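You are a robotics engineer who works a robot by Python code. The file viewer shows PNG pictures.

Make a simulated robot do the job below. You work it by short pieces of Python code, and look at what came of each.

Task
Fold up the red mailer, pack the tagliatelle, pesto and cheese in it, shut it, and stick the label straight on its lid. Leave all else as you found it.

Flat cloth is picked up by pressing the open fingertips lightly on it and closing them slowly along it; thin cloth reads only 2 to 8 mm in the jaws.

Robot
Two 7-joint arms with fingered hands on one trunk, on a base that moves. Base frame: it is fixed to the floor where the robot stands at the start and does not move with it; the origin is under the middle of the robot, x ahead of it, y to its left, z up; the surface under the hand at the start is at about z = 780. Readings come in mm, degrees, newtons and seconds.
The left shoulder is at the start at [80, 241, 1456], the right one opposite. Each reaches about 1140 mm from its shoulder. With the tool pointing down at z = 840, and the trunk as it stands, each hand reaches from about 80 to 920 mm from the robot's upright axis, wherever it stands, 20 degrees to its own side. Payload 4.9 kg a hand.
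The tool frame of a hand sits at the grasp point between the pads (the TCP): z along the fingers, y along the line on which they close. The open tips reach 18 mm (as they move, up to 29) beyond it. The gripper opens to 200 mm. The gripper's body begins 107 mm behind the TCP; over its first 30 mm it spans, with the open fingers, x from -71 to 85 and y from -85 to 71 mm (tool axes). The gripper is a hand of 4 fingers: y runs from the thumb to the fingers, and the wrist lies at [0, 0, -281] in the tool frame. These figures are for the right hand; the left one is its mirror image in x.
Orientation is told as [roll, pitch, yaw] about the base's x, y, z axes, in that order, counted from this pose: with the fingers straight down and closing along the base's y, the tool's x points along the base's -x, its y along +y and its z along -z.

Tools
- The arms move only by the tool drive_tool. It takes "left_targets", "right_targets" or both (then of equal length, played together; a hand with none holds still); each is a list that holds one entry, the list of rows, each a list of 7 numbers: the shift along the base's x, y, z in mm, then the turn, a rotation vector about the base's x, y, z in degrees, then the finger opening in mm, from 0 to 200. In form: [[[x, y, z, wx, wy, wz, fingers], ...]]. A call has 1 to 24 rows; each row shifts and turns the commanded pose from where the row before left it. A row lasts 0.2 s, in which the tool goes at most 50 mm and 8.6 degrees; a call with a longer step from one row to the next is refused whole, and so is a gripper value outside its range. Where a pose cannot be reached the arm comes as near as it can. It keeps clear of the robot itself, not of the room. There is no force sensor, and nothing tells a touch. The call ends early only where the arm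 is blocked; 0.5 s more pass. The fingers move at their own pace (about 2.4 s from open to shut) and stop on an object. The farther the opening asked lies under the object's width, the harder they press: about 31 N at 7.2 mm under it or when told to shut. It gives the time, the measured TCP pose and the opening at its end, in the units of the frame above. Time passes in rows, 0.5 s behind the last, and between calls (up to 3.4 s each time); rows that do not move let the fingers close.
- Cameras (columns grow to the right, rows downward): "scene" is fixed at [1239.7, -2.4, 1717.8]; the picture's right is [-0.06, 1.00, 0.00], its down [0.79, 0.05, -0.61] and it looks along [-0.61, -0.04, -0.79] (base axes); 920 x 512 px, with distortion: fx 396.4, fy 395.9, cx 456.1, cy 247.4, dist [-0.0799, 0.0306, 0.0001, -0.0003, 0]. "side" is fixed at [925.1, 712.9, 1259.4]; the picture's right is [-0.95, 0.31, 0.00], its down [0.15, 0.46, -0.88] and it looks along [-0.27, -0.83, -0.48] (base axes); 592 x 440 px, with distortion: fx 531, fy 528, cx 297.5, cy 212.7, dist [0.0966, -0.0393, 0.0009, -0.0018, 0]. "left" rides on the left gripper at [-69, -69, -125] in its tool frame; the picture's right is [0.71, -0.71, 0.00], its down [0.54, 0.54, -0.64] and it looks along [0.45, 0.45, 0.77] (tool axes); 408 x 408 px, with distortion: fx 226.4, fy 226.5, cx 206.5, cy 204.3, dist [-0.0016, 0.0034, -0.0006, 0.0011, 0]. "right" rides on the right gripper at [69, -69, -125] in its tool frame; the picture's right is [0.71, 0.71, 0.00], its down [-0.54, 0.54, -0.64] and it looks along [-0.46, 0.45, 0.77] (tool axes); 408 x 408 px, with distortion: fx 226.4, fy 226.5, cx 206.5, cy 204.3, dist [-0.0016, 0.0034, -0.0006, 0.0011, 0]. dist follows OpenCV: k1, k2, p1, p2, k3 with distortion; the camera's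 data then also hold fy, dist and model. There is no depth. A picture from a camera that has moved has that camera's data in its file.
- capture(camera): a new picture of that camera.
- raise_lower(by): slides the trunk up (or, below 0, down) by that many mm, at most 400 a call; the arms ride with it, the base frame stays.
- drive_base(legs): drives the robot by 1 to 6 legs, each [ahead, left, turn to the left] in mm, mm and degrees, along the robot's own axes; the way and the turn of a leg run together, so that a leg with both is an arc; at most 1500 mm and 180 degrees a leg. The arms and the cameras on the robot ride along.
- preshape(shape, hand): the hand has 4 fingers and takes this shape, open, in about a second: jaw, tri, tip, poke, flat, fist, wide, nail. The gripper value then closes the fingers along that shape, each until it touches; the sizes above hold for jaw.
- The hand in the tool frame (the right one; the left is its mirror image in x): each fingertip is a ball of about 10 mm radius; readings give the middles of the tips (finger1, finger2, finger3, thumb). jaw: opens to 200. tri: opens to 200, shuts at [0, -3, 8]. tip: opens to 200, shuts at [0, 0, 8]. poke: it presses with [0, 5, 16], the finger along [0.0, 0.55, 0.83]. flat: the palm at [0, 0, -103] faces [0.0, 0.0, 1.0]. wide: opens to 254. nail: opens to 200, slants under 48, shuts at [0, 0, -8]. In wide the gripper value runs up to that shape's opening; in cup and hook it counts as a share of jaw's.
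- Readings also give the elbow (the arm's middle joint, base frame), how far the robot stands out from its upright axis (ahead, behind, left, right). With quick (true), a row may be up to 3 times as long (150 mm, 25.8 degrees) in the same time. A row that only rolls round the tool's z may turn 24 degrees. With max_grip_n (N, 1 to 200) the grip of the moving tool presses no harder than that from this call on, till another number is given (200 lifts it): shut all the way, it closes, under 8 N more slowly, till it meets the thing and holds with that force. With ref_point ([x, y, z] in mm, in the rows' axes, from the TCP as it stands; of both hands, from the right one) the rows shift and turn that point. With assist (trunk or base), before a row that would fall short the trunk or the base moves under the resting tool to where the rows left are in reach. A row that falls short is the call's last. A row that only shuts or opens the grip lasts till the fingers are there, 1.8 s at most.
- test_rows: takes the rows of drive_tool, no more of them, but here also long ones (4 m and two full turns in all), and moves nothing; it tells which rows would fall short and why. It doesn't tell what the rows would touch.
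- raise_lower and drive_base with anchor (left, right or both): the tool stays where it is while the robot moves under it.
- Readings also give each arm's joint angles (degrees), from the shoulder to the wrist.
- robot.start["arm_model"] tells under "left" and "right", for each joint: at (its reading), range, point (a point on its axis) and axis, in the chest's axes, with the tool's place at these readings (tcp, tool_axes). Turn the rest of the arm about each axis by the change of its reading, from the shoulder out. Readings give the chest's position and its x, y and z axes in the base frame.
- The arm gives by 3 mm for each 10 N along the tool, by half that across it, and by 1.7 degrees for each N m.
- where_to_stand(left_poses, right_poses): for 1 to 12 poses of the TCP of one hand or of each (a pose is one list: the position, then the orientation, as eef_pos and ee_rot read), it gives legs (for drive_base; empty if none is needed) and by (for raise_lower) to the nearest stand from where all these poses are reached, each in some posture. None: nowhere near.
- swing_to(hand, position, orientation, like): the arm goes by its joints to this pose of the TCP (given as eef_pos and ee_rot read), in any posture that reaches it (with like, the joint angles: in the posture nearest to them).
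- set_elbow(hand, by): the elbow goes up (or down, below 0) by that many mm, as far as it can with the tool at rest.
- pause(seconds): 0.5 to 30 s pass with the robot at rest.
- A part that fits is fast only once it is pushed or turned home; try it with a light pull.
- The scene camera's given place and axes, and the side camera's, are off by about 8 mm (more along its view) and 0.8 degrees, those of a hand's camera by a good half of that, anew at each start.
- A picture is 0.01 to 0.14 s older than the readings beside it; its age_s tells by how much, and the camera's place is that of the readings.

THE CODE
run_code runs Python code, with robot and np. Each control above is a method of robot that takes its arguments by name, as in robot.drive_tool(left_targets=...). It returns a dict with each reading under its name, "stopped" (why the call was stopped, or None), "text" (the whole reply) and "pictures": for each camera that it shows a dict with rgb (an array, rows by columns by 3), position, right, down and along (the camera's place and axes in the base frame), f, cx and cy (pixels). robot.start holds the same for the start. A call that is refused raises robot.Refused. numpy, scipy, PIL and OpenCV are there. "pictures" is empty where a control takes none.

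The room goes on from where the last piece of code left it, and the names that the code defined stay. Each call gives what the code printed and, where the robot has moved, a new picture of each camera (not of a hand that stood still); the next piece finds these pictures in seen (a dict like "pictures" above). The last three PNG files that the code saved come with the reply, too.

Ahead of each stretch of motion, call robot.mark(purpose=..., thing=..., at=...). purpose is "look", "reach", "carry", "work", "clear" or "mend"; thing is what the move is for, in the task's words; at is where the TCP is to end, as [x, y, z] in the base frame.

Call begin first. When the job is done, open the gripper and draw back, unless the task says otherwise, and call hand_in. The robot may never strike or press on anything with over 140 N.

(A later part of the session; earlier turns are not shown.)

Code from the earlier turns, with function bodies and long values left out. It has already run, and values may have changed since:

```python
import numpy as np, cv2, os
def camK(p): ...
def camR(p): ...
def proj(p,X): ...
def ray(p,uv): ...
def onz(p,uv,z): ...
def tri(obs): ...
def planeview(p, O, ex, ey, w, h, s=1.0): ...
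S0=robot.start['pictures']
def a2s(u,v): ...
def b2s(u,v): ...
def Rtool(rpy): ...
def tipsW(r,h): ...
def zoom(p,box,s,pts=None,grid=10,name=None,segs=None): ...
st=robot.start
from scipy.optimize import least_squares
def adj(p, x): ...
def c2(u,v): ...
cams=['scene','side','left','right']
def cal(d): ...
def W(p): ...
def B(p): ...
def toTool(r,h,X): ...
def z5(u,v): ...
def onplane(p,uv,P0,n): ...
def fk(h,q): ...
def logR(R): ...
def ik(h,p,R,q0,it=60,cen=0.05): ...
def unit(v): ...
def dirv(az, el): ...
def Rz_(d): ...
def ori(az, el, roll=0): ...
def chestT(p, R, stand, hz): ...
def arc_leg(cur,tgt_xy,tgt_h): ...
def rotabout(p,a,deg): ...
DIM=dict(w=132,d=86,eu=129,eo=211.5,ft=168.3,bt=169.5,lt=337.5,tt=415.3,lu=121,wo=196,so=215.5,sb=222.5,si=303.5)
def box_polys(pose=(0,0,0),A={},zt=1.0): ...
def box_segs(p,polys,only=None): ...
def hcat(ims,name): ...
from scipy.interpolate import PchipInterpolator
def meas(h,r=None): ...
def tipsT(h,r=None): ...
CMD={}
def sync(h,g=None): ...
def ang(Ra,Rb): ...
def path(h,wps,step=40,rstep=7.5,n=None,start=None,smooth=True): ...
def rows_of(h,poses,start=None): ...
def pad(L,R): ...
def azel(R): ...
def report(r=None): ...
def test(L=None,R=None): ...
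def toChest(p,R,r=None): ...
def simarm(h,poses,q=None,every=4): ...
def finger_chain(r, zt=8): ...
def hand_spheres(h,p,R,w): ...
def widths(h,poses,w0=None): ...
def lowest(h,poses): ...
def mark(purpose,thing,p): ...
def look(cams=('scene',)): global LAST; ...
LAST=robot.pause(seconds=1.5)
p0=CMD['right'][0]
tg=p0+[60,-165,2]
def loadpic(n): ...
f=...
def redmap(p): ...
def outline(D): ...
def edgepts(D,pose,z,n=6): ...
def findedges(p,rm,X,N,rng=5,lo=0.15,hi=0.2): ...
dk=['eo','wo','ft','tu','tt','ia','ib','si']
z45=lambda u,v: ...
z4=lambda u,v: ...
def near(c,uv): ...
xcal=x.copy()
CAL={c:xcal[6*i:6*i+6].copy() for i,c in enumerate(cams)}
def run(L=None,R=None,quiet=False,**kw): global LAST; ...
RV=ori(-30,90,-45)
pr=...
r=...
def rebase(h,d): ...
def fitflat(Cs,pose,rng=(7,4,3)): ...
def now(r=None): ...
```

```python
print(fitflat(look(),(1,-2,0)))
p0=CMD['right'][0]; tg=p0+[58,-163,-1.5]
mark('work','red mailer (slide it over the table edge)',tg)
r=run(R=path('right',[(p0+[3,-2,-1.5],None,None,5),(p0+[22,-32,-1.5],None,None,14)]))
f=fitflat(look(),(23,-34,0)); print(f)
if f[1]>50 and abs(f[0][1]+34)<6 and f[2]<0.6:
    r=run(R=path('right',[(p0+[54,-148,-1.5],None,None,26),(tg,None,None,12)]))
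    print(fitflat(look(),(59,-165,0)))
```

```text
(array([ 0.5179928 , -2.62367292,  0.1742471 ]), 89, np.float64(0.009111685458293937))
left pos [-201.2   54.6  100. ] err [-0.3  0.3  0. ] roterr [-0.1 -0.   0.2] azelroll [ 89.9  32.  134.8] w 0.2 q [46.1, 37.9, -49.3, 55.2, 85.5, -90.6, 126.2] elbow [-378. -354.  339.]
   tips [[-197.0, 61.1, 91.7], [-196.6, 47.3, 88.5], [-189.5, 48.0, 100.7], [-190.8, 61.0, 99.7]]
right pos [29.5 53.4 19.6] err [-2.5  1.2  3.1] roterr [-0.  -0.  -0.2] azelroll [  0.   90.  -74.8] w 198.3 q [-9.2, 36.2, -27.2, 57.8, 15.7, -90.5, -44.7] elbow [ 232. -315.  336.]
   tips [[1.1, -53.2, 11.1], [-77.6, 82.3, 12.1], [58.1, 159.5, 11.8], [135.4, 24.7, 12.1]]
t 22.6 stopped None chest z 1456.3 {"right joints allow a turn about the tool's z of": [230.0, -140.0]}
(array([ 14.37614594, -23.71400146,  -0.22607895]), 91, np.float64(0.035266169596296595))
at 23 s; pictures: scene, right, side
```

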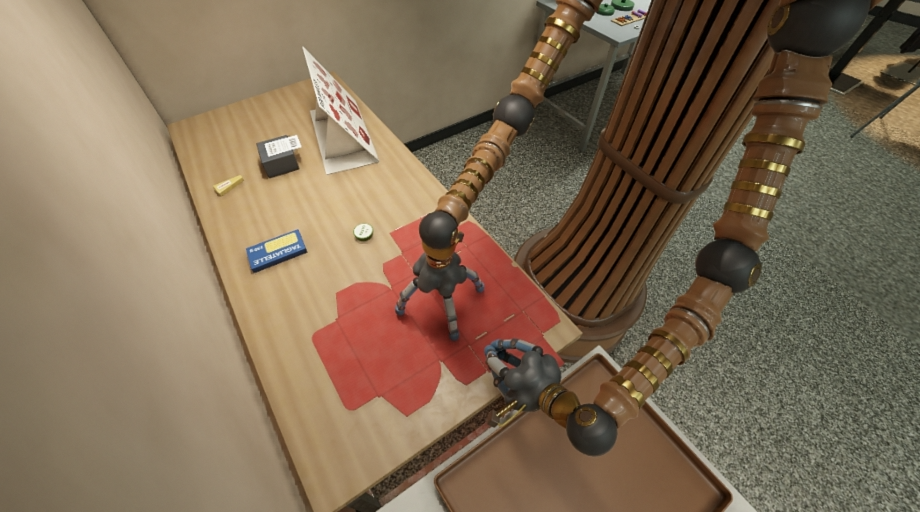

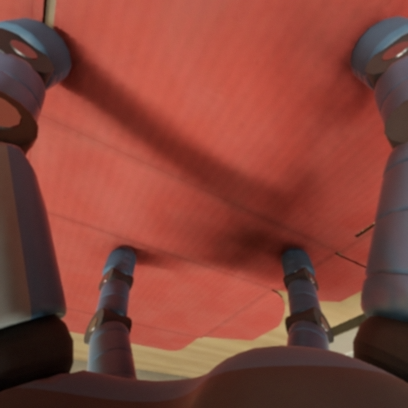

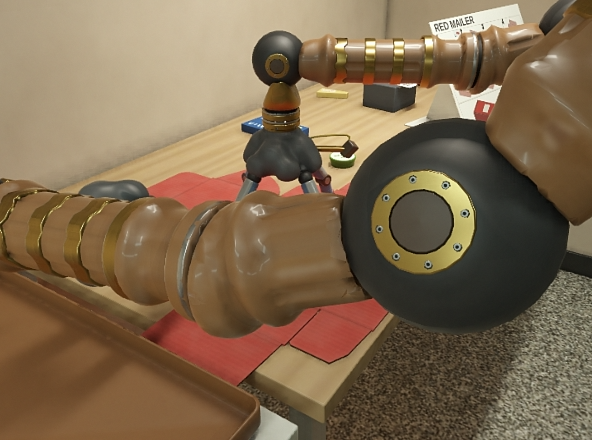

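```python
p0=CMD['right'][0]; tg=p0+[42,-130,-2]
mark('work','red mailer (slide it over the table edge)',tg)
r=run(R=path('right',[(p0+[3,-8,-2],None,None,8),(p0+[39,-120,-2],None,None,20),(tg,None,None,10)]))
C=look(('scene','side'))
best=None
for k in (1,.9,.8,.7):
    f=fitflat({'scene':C['scene']},(14.4+42*k,-23.7-130*k,0)); print(k,f)
    if best is None or f[1]>best[1]: best=f
POSE=best[0]; PB,_=box_polys(POSE)
zoom(C['scene'],(340,160,640,420),5,segs=box_segs(C['scene'],PB),name='a.png',grid=20)
```

```text
left pos [-201.2   54.6  100. ] err [-0.3  0.3  0. ] roterr [-0.1 -0.   0.2] azelroll [ 89.9  32.  134.8] w 0.2 q [45.9, 38.0, -49.3, 55.0, 85.6, -90.6, 126.1] elbow [-378. -352.  339.]
   tips [[-197.0, 61.1, 91.7], [-196.6, 47.3, 88.5], [-189.5, 48.0, 100.7], [-190.8, 61.0, 99.7]]
right pos [ 74.8 -74.8  20.2] err [0.8 3.  5.7] roterr [ 0.2 -0.1 -0.1] azelroll [ 15.1  89.8 -90. ] w 199.5 q [-0.7, 15.9, -29.3, 88.2, 7.6, -101.7, -46.1] elbow [ 266. -443.  258.]
   tips [[46.5, -181.4, 11.3], [-32.3, -46.1, 12.7], [103.3, 31.4, 12.8], [180.7, -103.3, 12.7]]
t 24.9 stopped None chest z 1457.5 {"right joints allow a turn about the tool's z of": [230.0, -170.0]}
1 (array([  50.8209557 , -165.42079787,   -1.34489928]), 10, np.float64(0.06903023201691098))
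0.9 (array([  41.86358989, -165.41488905,   -2.41197458]), 10, np.float64(0.4700295491796511))
0.8 (array([  33.15348842, -154.51377014,   -1.73575808]), 8, np.float64(0.03223615576565035))
0.7 (array([  34.64627491, -836.50001629,    1.54707328]), 3, np.float64(0.0))
at 25 s; pictures: scene, right, side, a.png
```

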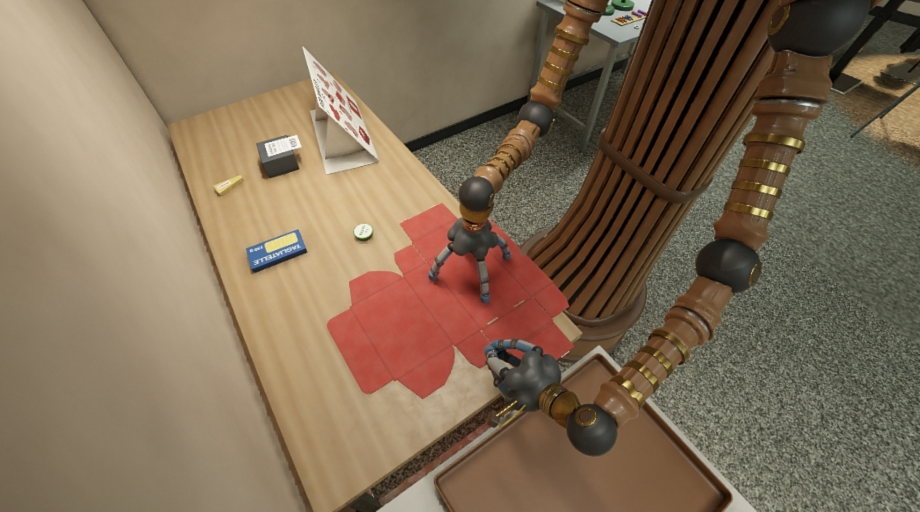

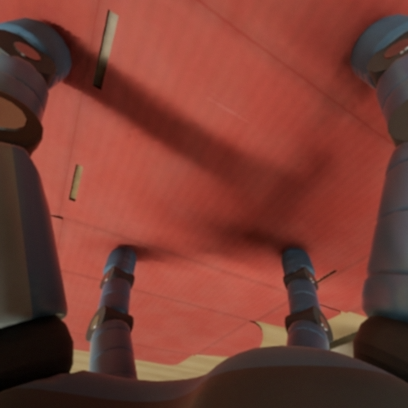

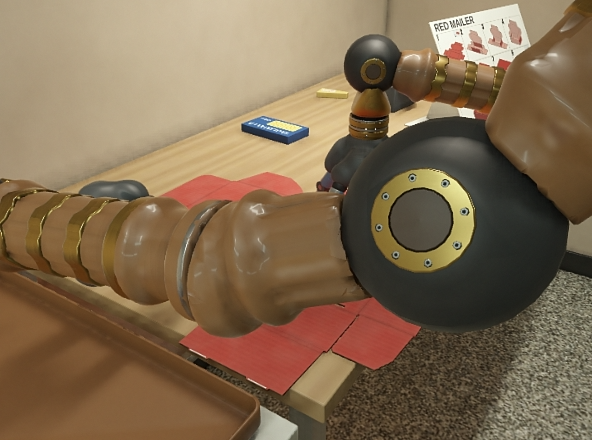

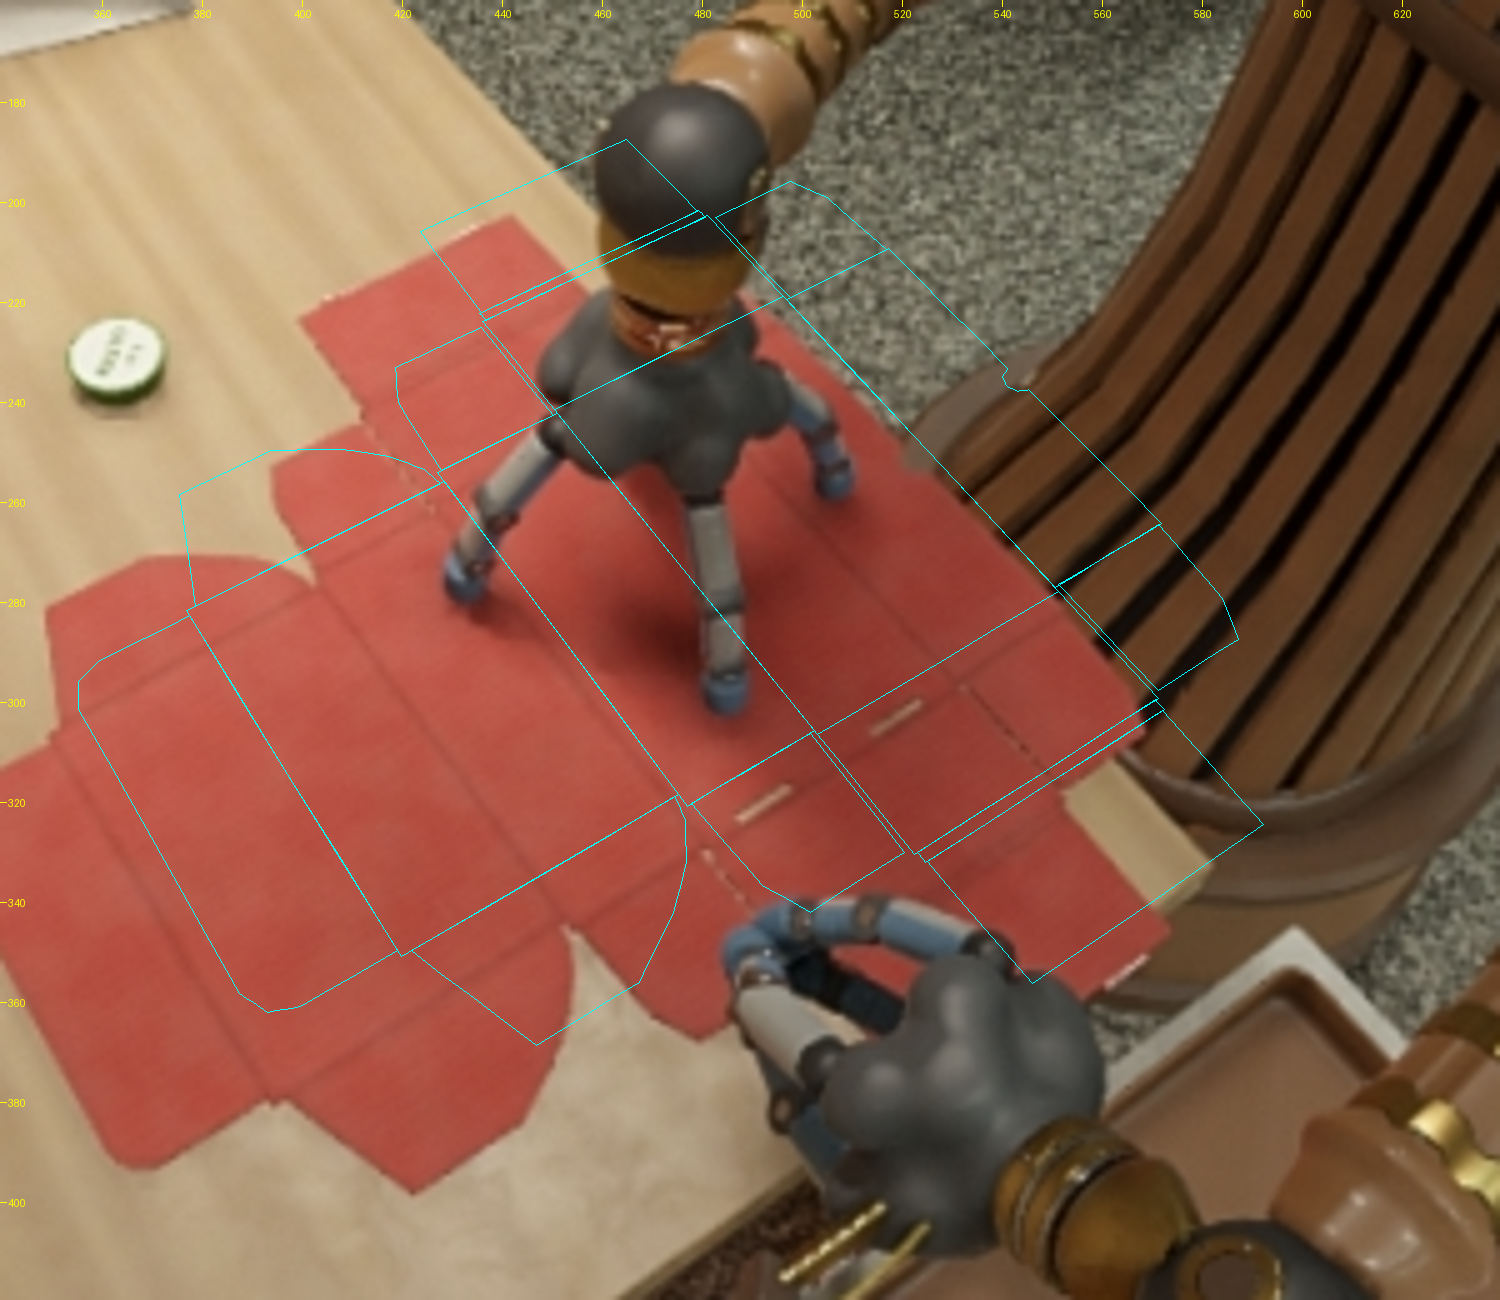

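```python
f=fitflat(C,(28,-67,0)); print(f); POSE=f[0]
def toolcam(h):
    sx=1 if h=='right' else -1
    p=dict(S0[h]); R=Rtool(st[h+'_ee_rot']); p['position']=(p['position']-st[h+'_eef_pos'])@R
    for k in('right','down','along'): p[k]=p[k]@R
    return adj(p,CAL[h])
tc=toolcam('right'); print(tc['position'])
z23=lambda u,v:((u-938+.5)/2.3-.5,(v+.5)/2.3-.5)
for nm,uv in dict(pip=(1297,655),dip=(1358,517)).items(): print('shut',nm,onplane(tc,z23(*uv),[0,0,0],np.array([0,1.,0])).round(1))
for nm,uv in dict(pip=(1533,665),dip=(1478,520)).items(): print('shut',nm,onplane(tc,z23(*uv),[0,0,0],np.array([1,0.,0])).round(1))
for nm,uv in dict(pip=(121,312),dip=(142,259),tip=(156,228)).items(): print('r54',nm,onplane(tc,uv,[0,0,0],np.array([0,1.,0])).round(1))
for nm,uv in dict(pip=(110,322),dip=(118,277),tip=(123,257)).items(): print('open',nm,onplane(tc,uv,[0,0,0],np.array([0,1.,0])).round(1))
PB,_=box_polys(POSE)
zoom(C['side'],(150,150,450,420),4,segs=box_segs(C['side'],PB),name='a.png',grid=20)
```

```text
(array([ 31.64955333, -72.13282282,   0.48122747]), 117, np.float64(0.23529028710215605))
[  65.19507269  -66.46481726 -118.3492112 ]
shut pip [-45.2   0.  -45.2]
shut dip [-25.5   0.   -8.2]
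shut pip [  0.   40.6 -49.8]
shut dip [ 0.  25.1 -9.7]
r54 pip [-82.3   0.  -49.8]
r54 dip [-72.2   0.  -12.6]
r54 tip [-61.6   0.   13.1]
open pip [-94.9   0.  -52.5]
open dip [-107.3    0.   -12.7]
open tip [-111.4    0.     9.9]
at 25 s; pictures: a.png
```

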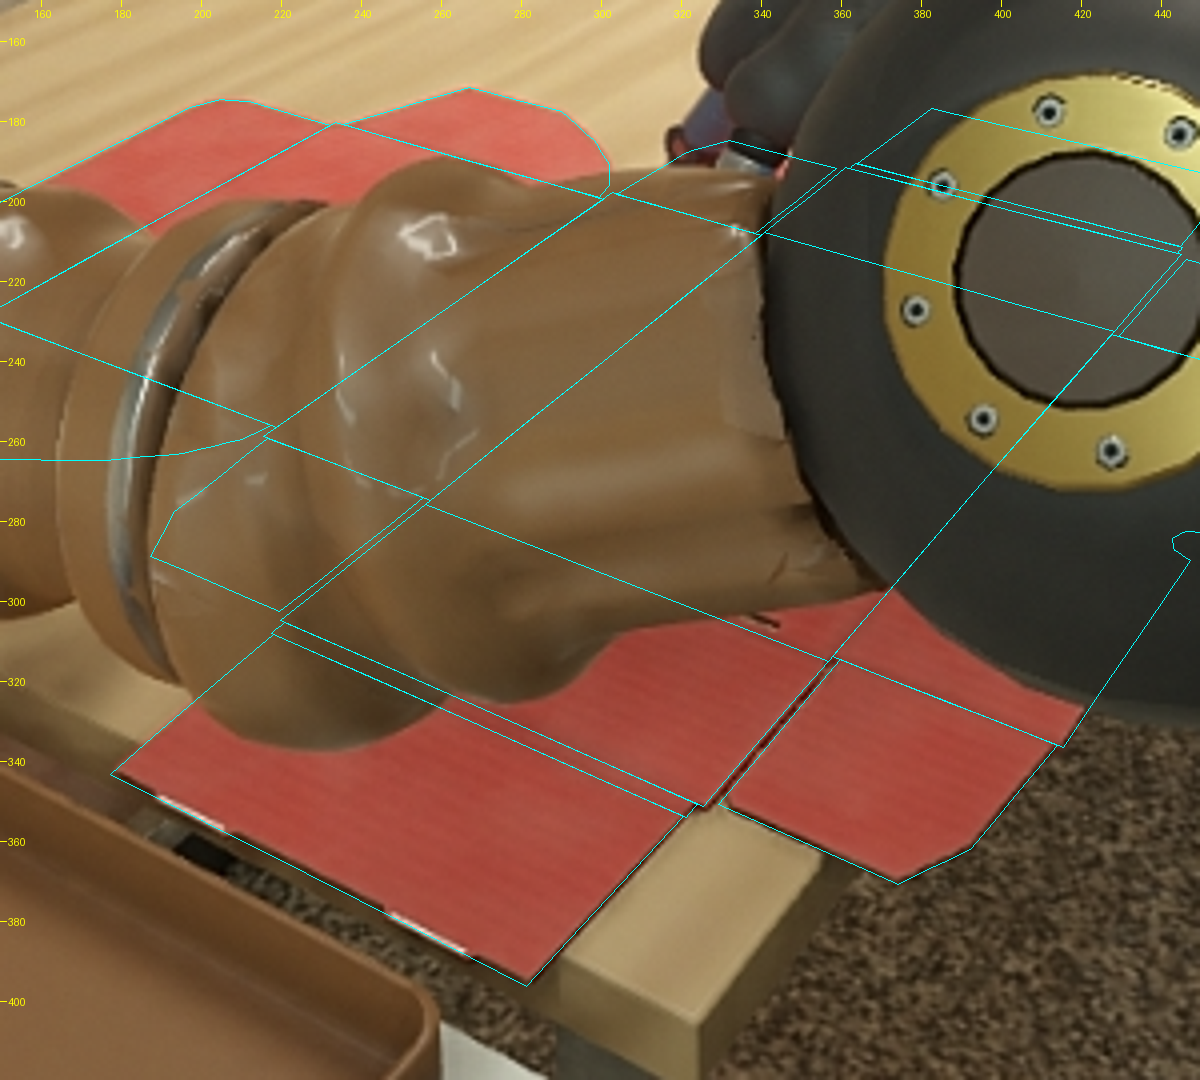

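```python
_CH={10:[(58,-105),(43,-47),(24,-10),(9,9)],54:[(58,-105),(80,-51),(68,-13),(54,8)],85:[(58,-105),(90,-54),(91,-14),(85,8)],110:[(58,-105),(93,-54),(106,-14),(110,8)]}
_f=PchipInterpolator(list(_CH),np.array(list(_CH.values()),float))
def finger_chain(r,zt=8): return _f(np.clip(r,10,110))
def d_box(X,lo,hi):
    lo,hi=np.array(lo,float),np.array(hi,float); q=np.maximum(lo-X,X-hi); return np.linalg.norm(np.maximum(q,0),axis=1)+np.minimum(q.max(1),0)
def d_poly(X,V):
    n=unit(sum(np.cross(a,b) for a,b in zip(V-V[0],np.roll(V,-1,0)-V[0]))); dn=(X-V[0])@n; Y=X-dn[:,None]*n
    e1=unit(V[1]-V[0]); e2=np.cross(n,e1); cont=np.c_[(V-V[0])@e1,(V-V[0])@e2].astype(np.float32)
    dd=np.array([-cv2.pointPolygonTest(cont,(float((y-V[0])@e1),float((y-V[0])@e2)),True) for y in Y])
    return np.sqrt(dn**2+np.maximum(dd,0)**2)
OBST={'table':([-257,-201,-25],[1330,535,0]),'cart':([-1000,-205,-40],[-305,600,47]),'pesto':([322,90,0],[386,154,22]),'tagl':([380,280,0],[495,450,32]),'card':([625,-130,0],[1100,110,265]),'disp':([765,160,0],[900,295,75]),'cheese':([770,355,0],[835,462,28]),'wall':([-1000,545,-100],[1400,700,1500])}
def clear(h,c,w=0,polys=None,other=None,skip=(),k=3):
    S=hand_spheres(h,c[0],c[1],w); X,rr=S[:,:3],S[:,3]; o={}
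    for n,(lo,hi) in OBST.items(): o[n]=(d_box(X,lo,hi)-rr).min()
    rb=B(np.r_[LAST['robot x, y, heading'][:2],780]); o['trunk']=(np.linalg.norm(X[:,:2]-rb[:2],axis=1)-172-rr).min()
    if polys:
        for n,V in polys.items(): o[n]=(d_poly(X,V)-rr).min()-1
    if other is not None: o['hand']=(np.linalg.norm(X[:,None]-other[None,:,:3],axis=2)-rr[:,None]-other[None,:,3]).min()
    return [(n,round(v)) for n,v in sorted(o.items(),key=lambda a:a[1]) if n not in skip][:k]
def checkpath(L=None,R=None,polys=None,every=1,skip=(),k=3,wl=None,wr=None):
    L,R=pad(L,R); n=len(L or R); L=L or [CMD['left']]*n; R=R or [CMD['right']]*n
    def wd(h,X,w):
        w=LAST[h+'_gripper_width'] if w is None else w; o=[]
        for c in X: w+=np.clip(c[2]-w,-6,14); o.append(w)
        return o
    WL,WR=wd('left',L,wl),wd('right',R,wr)
    for i in range(n):
        if i%every and i<n-1: continue
        P=polys(i) if callable(polys) else polys
        SL=hand_spheres('left',L[i][0],L[i][1],WL[i]); SR=hand_spheres('right',R[i][0],R[i][1],WR[i])
        print(i,'L',L[i][0].round().astype(int).tolist(),clear('left',L[i],WL[i],P,SR,skip,k),'| R',R[i][0].round().astype(int).tolist(),clear('right',R[i],WR[i],P,None,skip,k))
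def bx(p,pose=None):
    pose=POSE if pose is None else pose; return Rz_(pose[2])@np.array(p,float)+[pose[0],pose[1],0]
def tcp_for_tip(c,R): return np.array(c,float)-R[:,2]*9
def arcF(phi,u=-30,rho=66,off=17):
    a=np.radians(phi); return bx([u,-86-rho*np.cos(a)-off*np.sin(a),1+rho*np.sin(a)-off*np.cos(a)])
RLF=ori(30,10,135)
pl=path('left',[([-150,-150,110],ori(60,25,135),0,40),([-45,-275,30],RLF,0,35),([-25,-262,-24],RLF,0,25),(tcp_for_tip(arcF(0)+[0,0,-8],RLF),RLF,0,18)])
p0=CMD['right'][0]; ph=bx([15,22,0])
pr=path('right',[(p0+[0,0,16],None,2,8),(ph+[0,0,31],None,2,8),(ph+[0,0,30],None,2,1)],n=len(pl))
checkpath(pl,pr,PB,every=2); test(pl,pr); q=simarm('left',pl)
pl2=path('left',[(tcp_for_tip(arcF(a),RLF),RLF,0,14) for a in range(0,116,23)],start=pl[-1]); simarm('left',pl2,q)
```

```text
0 L [-195, 9, 105] [('cart', 57), ('iL', 81), ('bL', 82)] | R [74, -78, 20] [('R', 0), ('F', 0), ('B', 0)]
2 L [-178, -72, 109] [('cart', 59), ('bL', 85), ('iL', 85)] | R [74, -78, 29] [('R', 9), ('F', 9), ('B', 9)]
4 L [-154, -141, 110] [('cart', 58), ('eFL', 85), ('L', 85)] | R [73, -77, 31] [('R', 10), ('F', 10), ('B', 10)]
6 L [-118, -204, 97] [('eFL', 70), ('table', 73), ('F', 73)] | R [66, -70, 31] [('base', 10), ('B', 10), ('F', 10)]
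8 L [-71, -259, 60] [('F', 36), ('eFL', 37), ('table', 61)] | R [58, -61, 31] [('base', 10), ('B', 10), ('table', 12)]
10 L [-40, -274, 18] [('F', 13), ('eFL', 38), ('trunk', 47)] | R [50, -54, 31] [('base', 10), ('B', 10), ('table', 12)]
12 L [-24, -261, -24] [('F', 5), ('eFL', 36), ('table', 38)] | R [46, -50, 31] [('base', 10), ('B', 10), ('table', 12)]
14 L [-2, -232, -22] [('F', -12), ('table', 9), ('eFL', 34)] | R [46, -50, 30] [('base', 10), ('B', 10), ('table', 12)]
15 rows: every row is in reach
left fingertips at the last pose, as now bent (base frame): [[564.0, 175.0, 751.0], [551.0, 172.0, 750.0], [552.0, 171.0, 764.0], [565.0, 172.0, 764.0]]
right fingertips at the last pose, as now bent (base frame): [[589.0, 111.0, 800.0], [735.0, 54.0, 800.0], [677.0, -91.0, 800.0], [532.0, -33.0, 800.0]]
  left 3 [  71.   -4.  -39.  100.   61. -100.  137.] 0 0 elbow [-186. -563.  229.]
  left 7 [ 48. -35.  -7. 113.  70. -80. 125.] 0 0 elbow [ -34. -737.  287.]
  left 11 [ 46. -41.  -9.  94.  91. -62.  99.] 0 0 elbow [  -8. -771.  314.]
  left 14 [ 46. -38. -15.  91.  92. -56.  98.] 0 0 elbow [ -18. -757.  302.]
  left 3 [ 38. -41. -15. 101.  91. -50. 105.] 0 0 elbow [ -32. -792.  314.]
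  left 7 [ 33. -39. -17. 106.  87. -44. 114.] 0 0 elbow [ -57. -792.  303.]
  left 10 [ 35. -35. -20. 104.  84. -42. 119.] 0 0 elbow [ -63. -764.  287.]
at 25 s; pictures: scene, side
```

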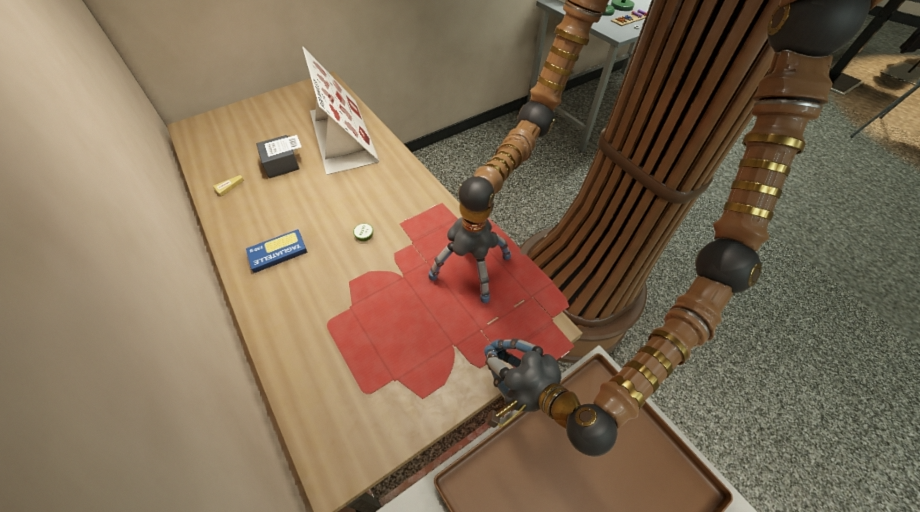

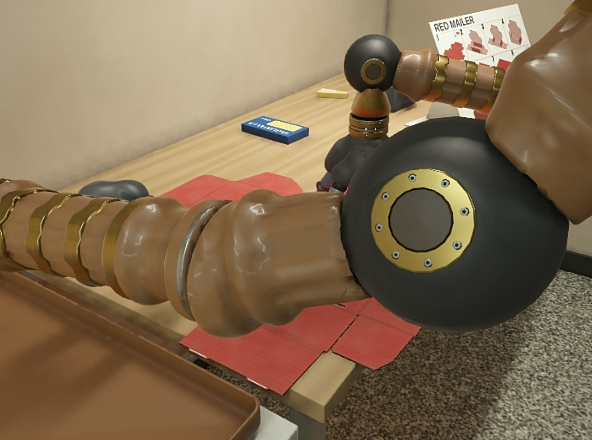

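```python
pl=path('left',[([-150,-150,110],ori(60,25,135),0,40),([-48,-280,30],RLF,0,35),([-27,-268,-34],RLF,0,25),(tcp_for_tip(arcF(0)+[0,0,-22],RLF),RLF,0,18)])
pr=path('right',[(p0+[0,0,16],None,2,8),(ph+[0,0,31],None,2,5),(ph+[0,0,18],None,2,3)],n=len(pl))
pl,pr=pad(pl,pr)
checkpath(pl[-6:],pr[-6:],PB,wr=140)
mark('reach','red mailer (front wall)',pl[-1][0])
r=run(pl,pr)
```

```text
0 L [-45, -280, 24] [('F', 20), ('eFL', 39), ('trunk', 48)] | R [46, -50, 31] [('base', 10), ('B', 10), ('table', 12)]
1 L [-38, -277, -5] [('F', 12), ('eFL', 41), ('trunk', 44)] | R [46, -50, 30] [('base', 10), ('B', 10), ('table', 12)]
2 L [-31, -271, -29] [('F', 16), ('eFL', 39), ('trunk', 42)] | R [46, -50, 28] [('base', 8), ('B', 8), ('table', 10)]
3 L [-22, -264, -35] [('F', 13), ('eFL', 37), ('trunk', 40)] | R [46, -50, 25] [('base', 5), ('B', 5), ('table', 7)]
4 L [-13, -250, -36] [('F', 5), ('table', 27), ('eFL', 33)] | R [46, -50, 22] [('base', 1), ('B', 1), ('table', 3)]
5 L [-2, -232, -36] [('F', -6), ('table', 10), ('eFL', 31)] | R [46, -50, 18] [('base', -3), ('B', -2), ('table', -1)]
left pos [  -0.9 -233.7  -34.5] err [ 0.6 -1.6  1.9] roterr [ 0.  -0.1  0.3] azelroll [ 29.7   9.9 134.9] w 0.2 q [79.6, -43.9, -15.6, 88.3, 70.9, -80.2, 92.3] elbow [  81. -635.  324.]
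   tips [[-3.0, -224.3, -40.6], [9.6, -229.8, -43.5], [10.1, -227.7, -29.5], [-1.6, -222.0, -30.8]]
right pos [ 45.6 -48.9  22. ] err [-0.8  1.1  4. ] roterr [ 0.2  0.1 -0.1] azelroll [-29.9  89.7 -45. ] w 101.2 q [-4.2, 21.2, -29.2, 81.5, 10.3, -99.7, -43.2] elbow [ 257. -406.  272.]
   tips [[30.7, -106.2, 13.3], [-10.4, -34.3, 13.7], [62.5, 11.8, 14.5], [104.1, -64.7, 14.4]]
t 28.9 stopped None chest z 1455.6 {"left joints allow a turn about the tool's z of": [40.0, -90.0], "right joints allow a turn about the tool's z of": [230.0, -170.0]}
at 29 s; pictures: scene, right, left, side
```

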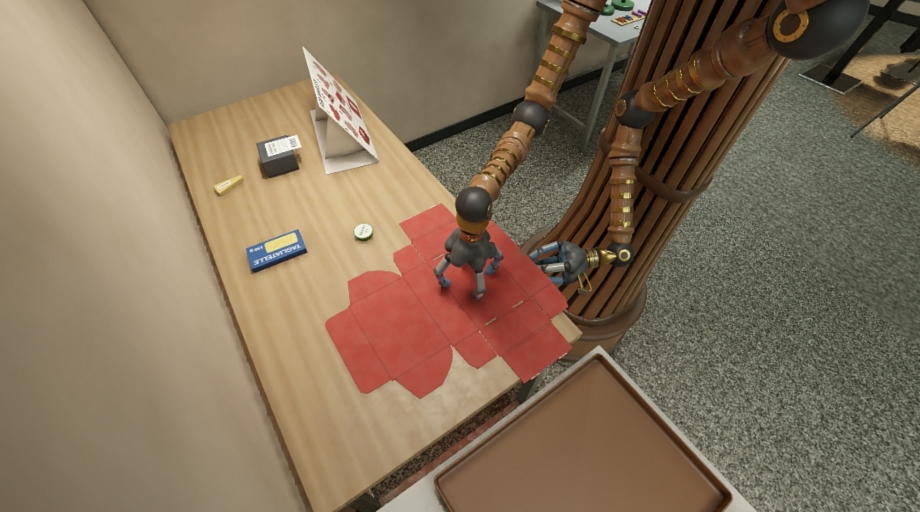

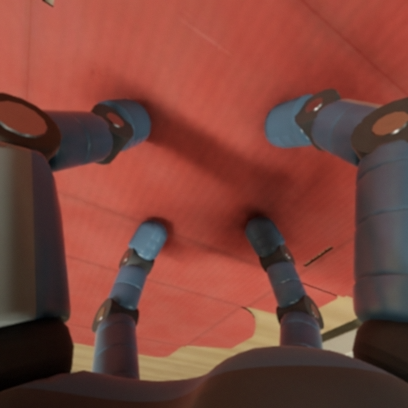

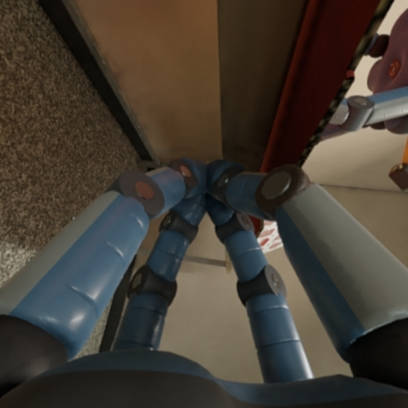

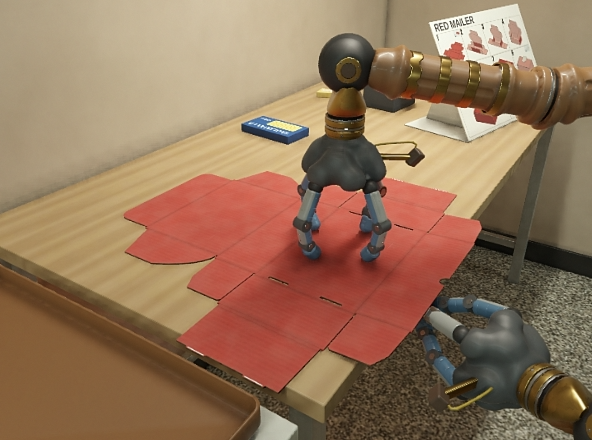

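```python
C=look(('scene','side')); f=fitflat(C,POSE); print(f); POSE=f[0]
rebase('left',[0.5,-1,1.2])
pl=path('left',[(tcp_for_tip(arcF(a),RLF),RLF,0,13) for a in (0,15,30,45,60,75,90,103,115)])
checkpath(pl[-2:],None,box_polys(POSE,dict(F=115))[0],wr=30); test(pl)
mark('work','red mailer (fold the front wall up)',pl[-1][0])
r=run(pl)
C=look(('scene','side','left','right'))
def show(A,pose=None,sb=(380,170,620,400),db=(120,80,540,400),only=None,hands=False):
    P,_=box_polys(POSE if pose is None else pose,A)
    zoom(C['scene'],sb,1300/(sb[2]-sb[0]),segs=box_segs(C['scene'],P,only),name='a.png',grid=20)
    zoom(C['side'],db,1400/(db[2]-db[0]),segs=box_segs(C['side'],P,only),name='b.png',grid=20)
    if hands: hcat([zoom(C[c],(0,0,408,408),2.2,segs=box_segs(C[c],P,only),grid=50) for c in('left','right') if c in C],'c.png')
show(dict(F=115))
```

```text
(array([ 33.15282406, -67.8231722 ,   0.17461792]), 186, np.float64(0.23867072164431152))
0 L [-1, -161, 71] [('F', 12), ('hand', 33), ('table', 36)] | R [46, -50, 18] [('base', -3), ('table', -1), ('F', 3)]
1 L [-1, -149, 70] [('F', 1), ('hand', 24), ('table', 35)] | R [46, -50, 18] [('base', -3), ('table', -1), ('F', 5)]
13 rows: every row is in reach
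left fingertips at the last pose, as now bent (base frame): [[616.0, 109.0, 842.0], [603.0, 106.0, 841.0], [604.0, 105.0, 855.0], [617.0, 106.0, 855.0]]
left pos [   0.5 -150.    71.1] err [ 1.5 -0.9  1.5] roterr [-0.3 -0.1  0. ] azelroll [ 30.   10.2 134.8] w 0.2 q [82.2, -49.0, -26.7, 104.8, 62.8, -76.9, 107.5] elbow [ 117. -621.  352.]
   tips [[-0.4, -140.5, 61.8], [11.0, -146.2, 62.1], [11.3, -144.6, 75.3], [-1.2, -139.2, 76.6]]
right pos [ 47.8 -48.3  22.3] err [1.3 1.7 4.3] roterr [-0.1 -0.3 -0.5] azelroll [ 105.5   89.7 -180. ] w 33.2 q [-4.3, 21.6, -29.2, 81.0, 10.2, -100.1, -42.9] elbow [ 257. -404.  273.]
   tips [[37.9, -78.5, 13.8], [25.2, -41.2, 14.3], [55.8, -20.4, 14.3], [71.9, -54.4, 14.2]]
t 32.0 stopped None chest z 1456.8 {"left joints allow a turn about the tool's z of": [40.0, -70.0]}
at 32 s; pictures: scene, right, left, side, a.png, b.png
```

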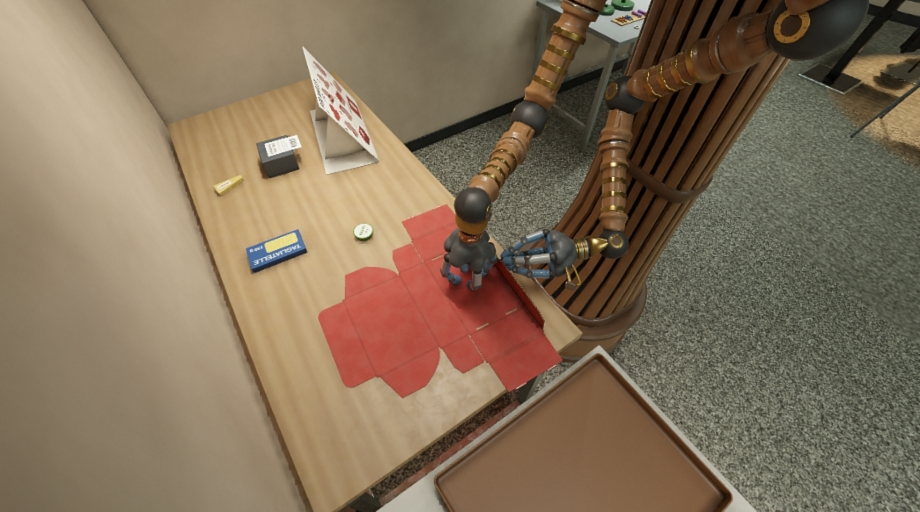

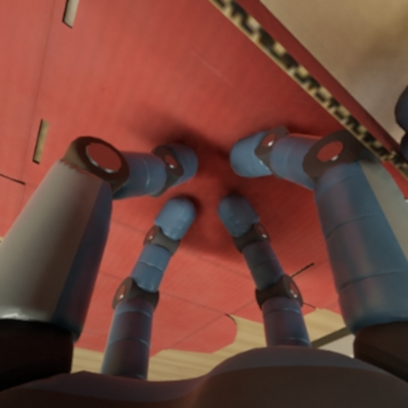

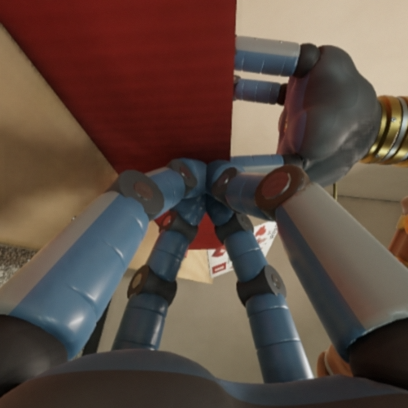

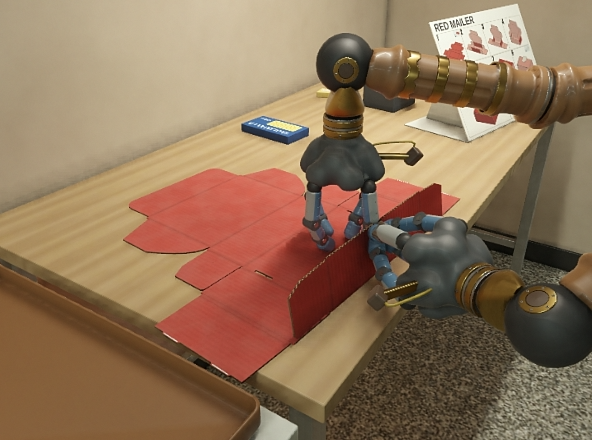

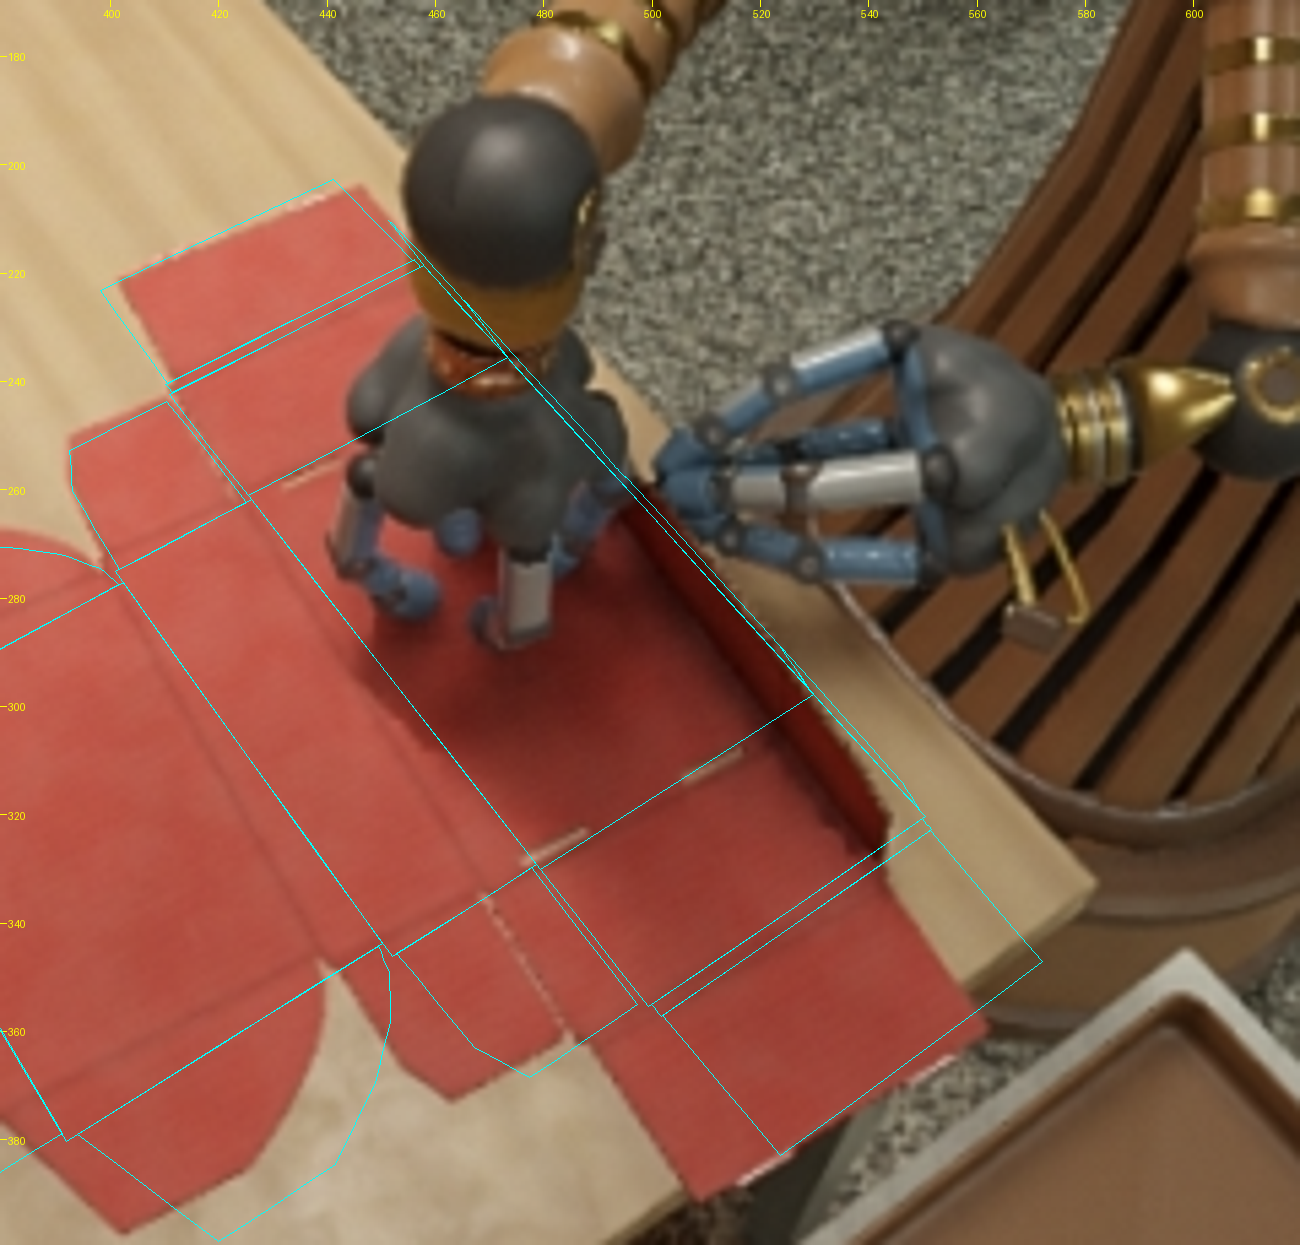

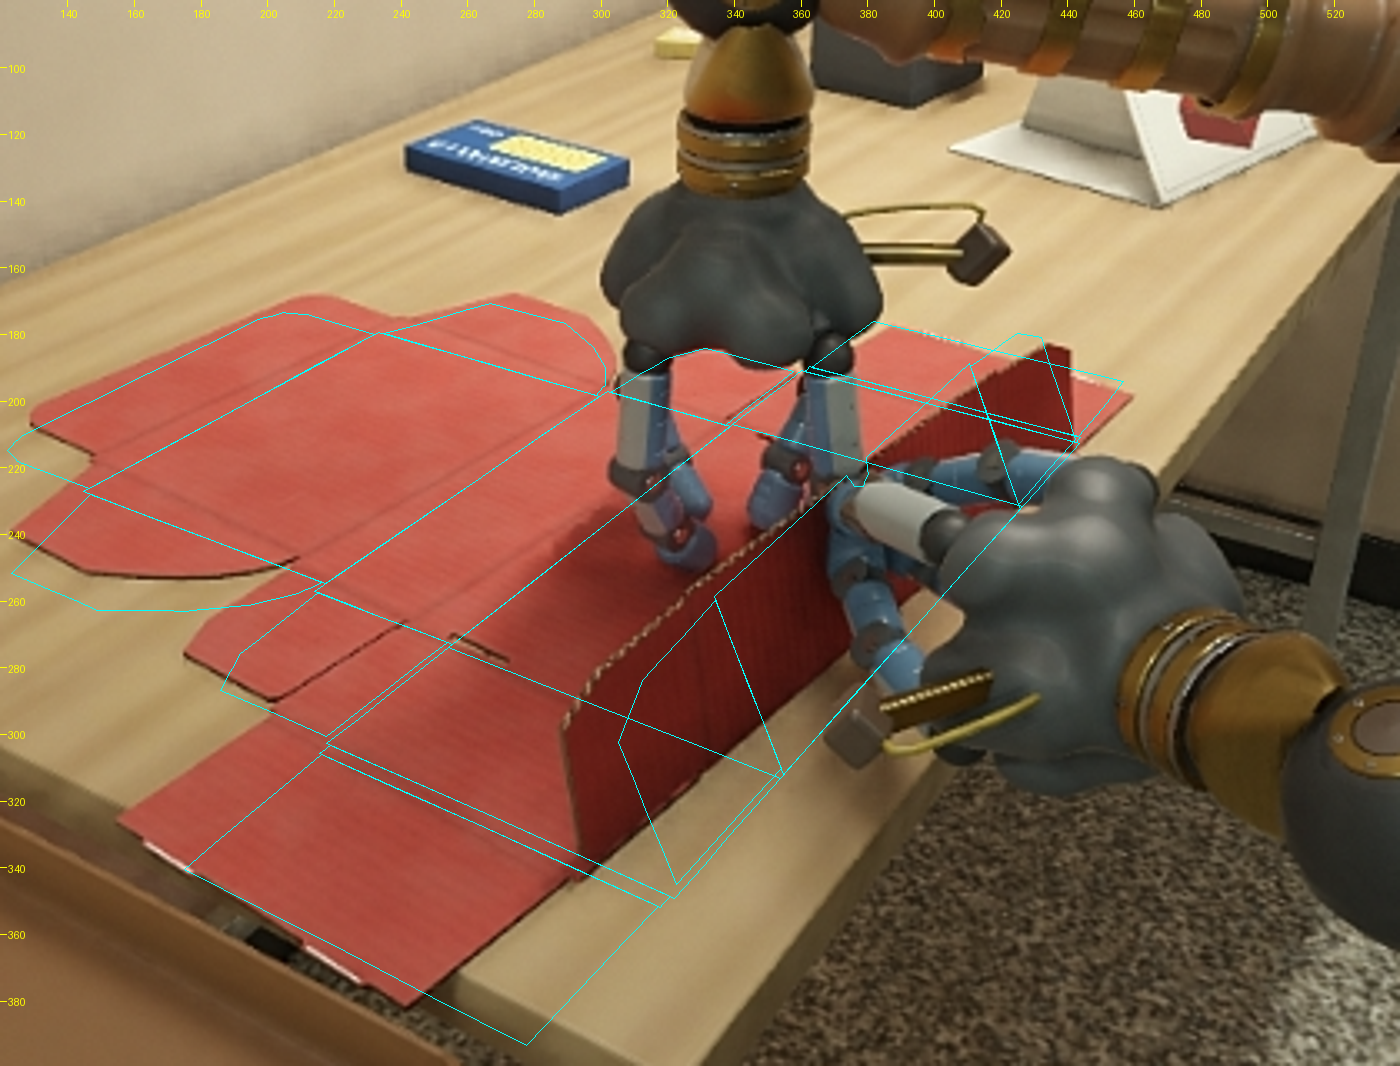

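```python
best=None
for a in(-4,-6,-8):
  for v in(-46,-54):
    f=fitflat({c:C[c] for c in('scene','side')},(28,v,a))
    if best is None or f[1]>best[1]: best=f
print(best); POSE=best[0]
def unz(box,s): return lambda u,v:((u+.5)/s-.5+box[0],(v+.5)/s-.5+box[1])
def fitpts(obs,A,free,pose=None,fitpose=False):
    """obs: (camera,panel,flat xy,uv)"""
    pose=np.array(POSE if pose is None else pose,float)
    def res(x):
        a=dict(A); a.update(zip(free,x)); ps=x[len(free):] if fitpose else pose
        _,Ts=box_polys(ps,a); return np.concatenate([proj(C[c],W((Ts[k]@[xy[0],xy[1],0,1])[:3]))-uv for c,k,xy,uv in obs])
    s=least_squares(res,np.r_[[A.get(k,0) for k in free],pose if fitpose else []],loss='soft_l1')
    a=dict(A); a.update(zip(free,s.x.round(1))); print({k:float(a[k]) for k in free},s.x[len(free):].round(1),s.fun.round(1)); return a,(s.x[len(free):] if fitpose else pose)
ub=unz((120,80),1400/420); ua=unz((380,170),1300/240)
A,_=fitpts([('side','eFL',(-212,-151),ub(562,724)),('side','eFL',(-212,-89.5),ub(574,878)),('side','eFR',(212,-151),ub(1068,350)),('side','eFR',(187,-163),ub(1042,343)),('side','F',(-129,-169),ub(690,592))],dict(F=95),['F'])
C=look(('scene','side','left','right'))
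show(A,hands=True)
print('left tips in box frame',((tipsT('left')-[POSE[0],POSE[1],0])@Rz_(POSE[2])).round(1))
```

```text
(array([ 28.52362168, -51.75152838,  -5.14587376]), 151, np.float64(0.005606044959113546))
{'F': 99.1} [] [-0.8  1.6  2.3 -3.3  0.9 -1.3  2.  -0.8 -1.  -0.6]
left tips in box frame [[-20.8 -91.   61.8]
 [ -9.  -95.7  62.1]
 [ -8.8 -94.   75.3]
 [-21.7 -89.8  76.6]]
at 32 s; pictures: a.png, b.png, c.png
```

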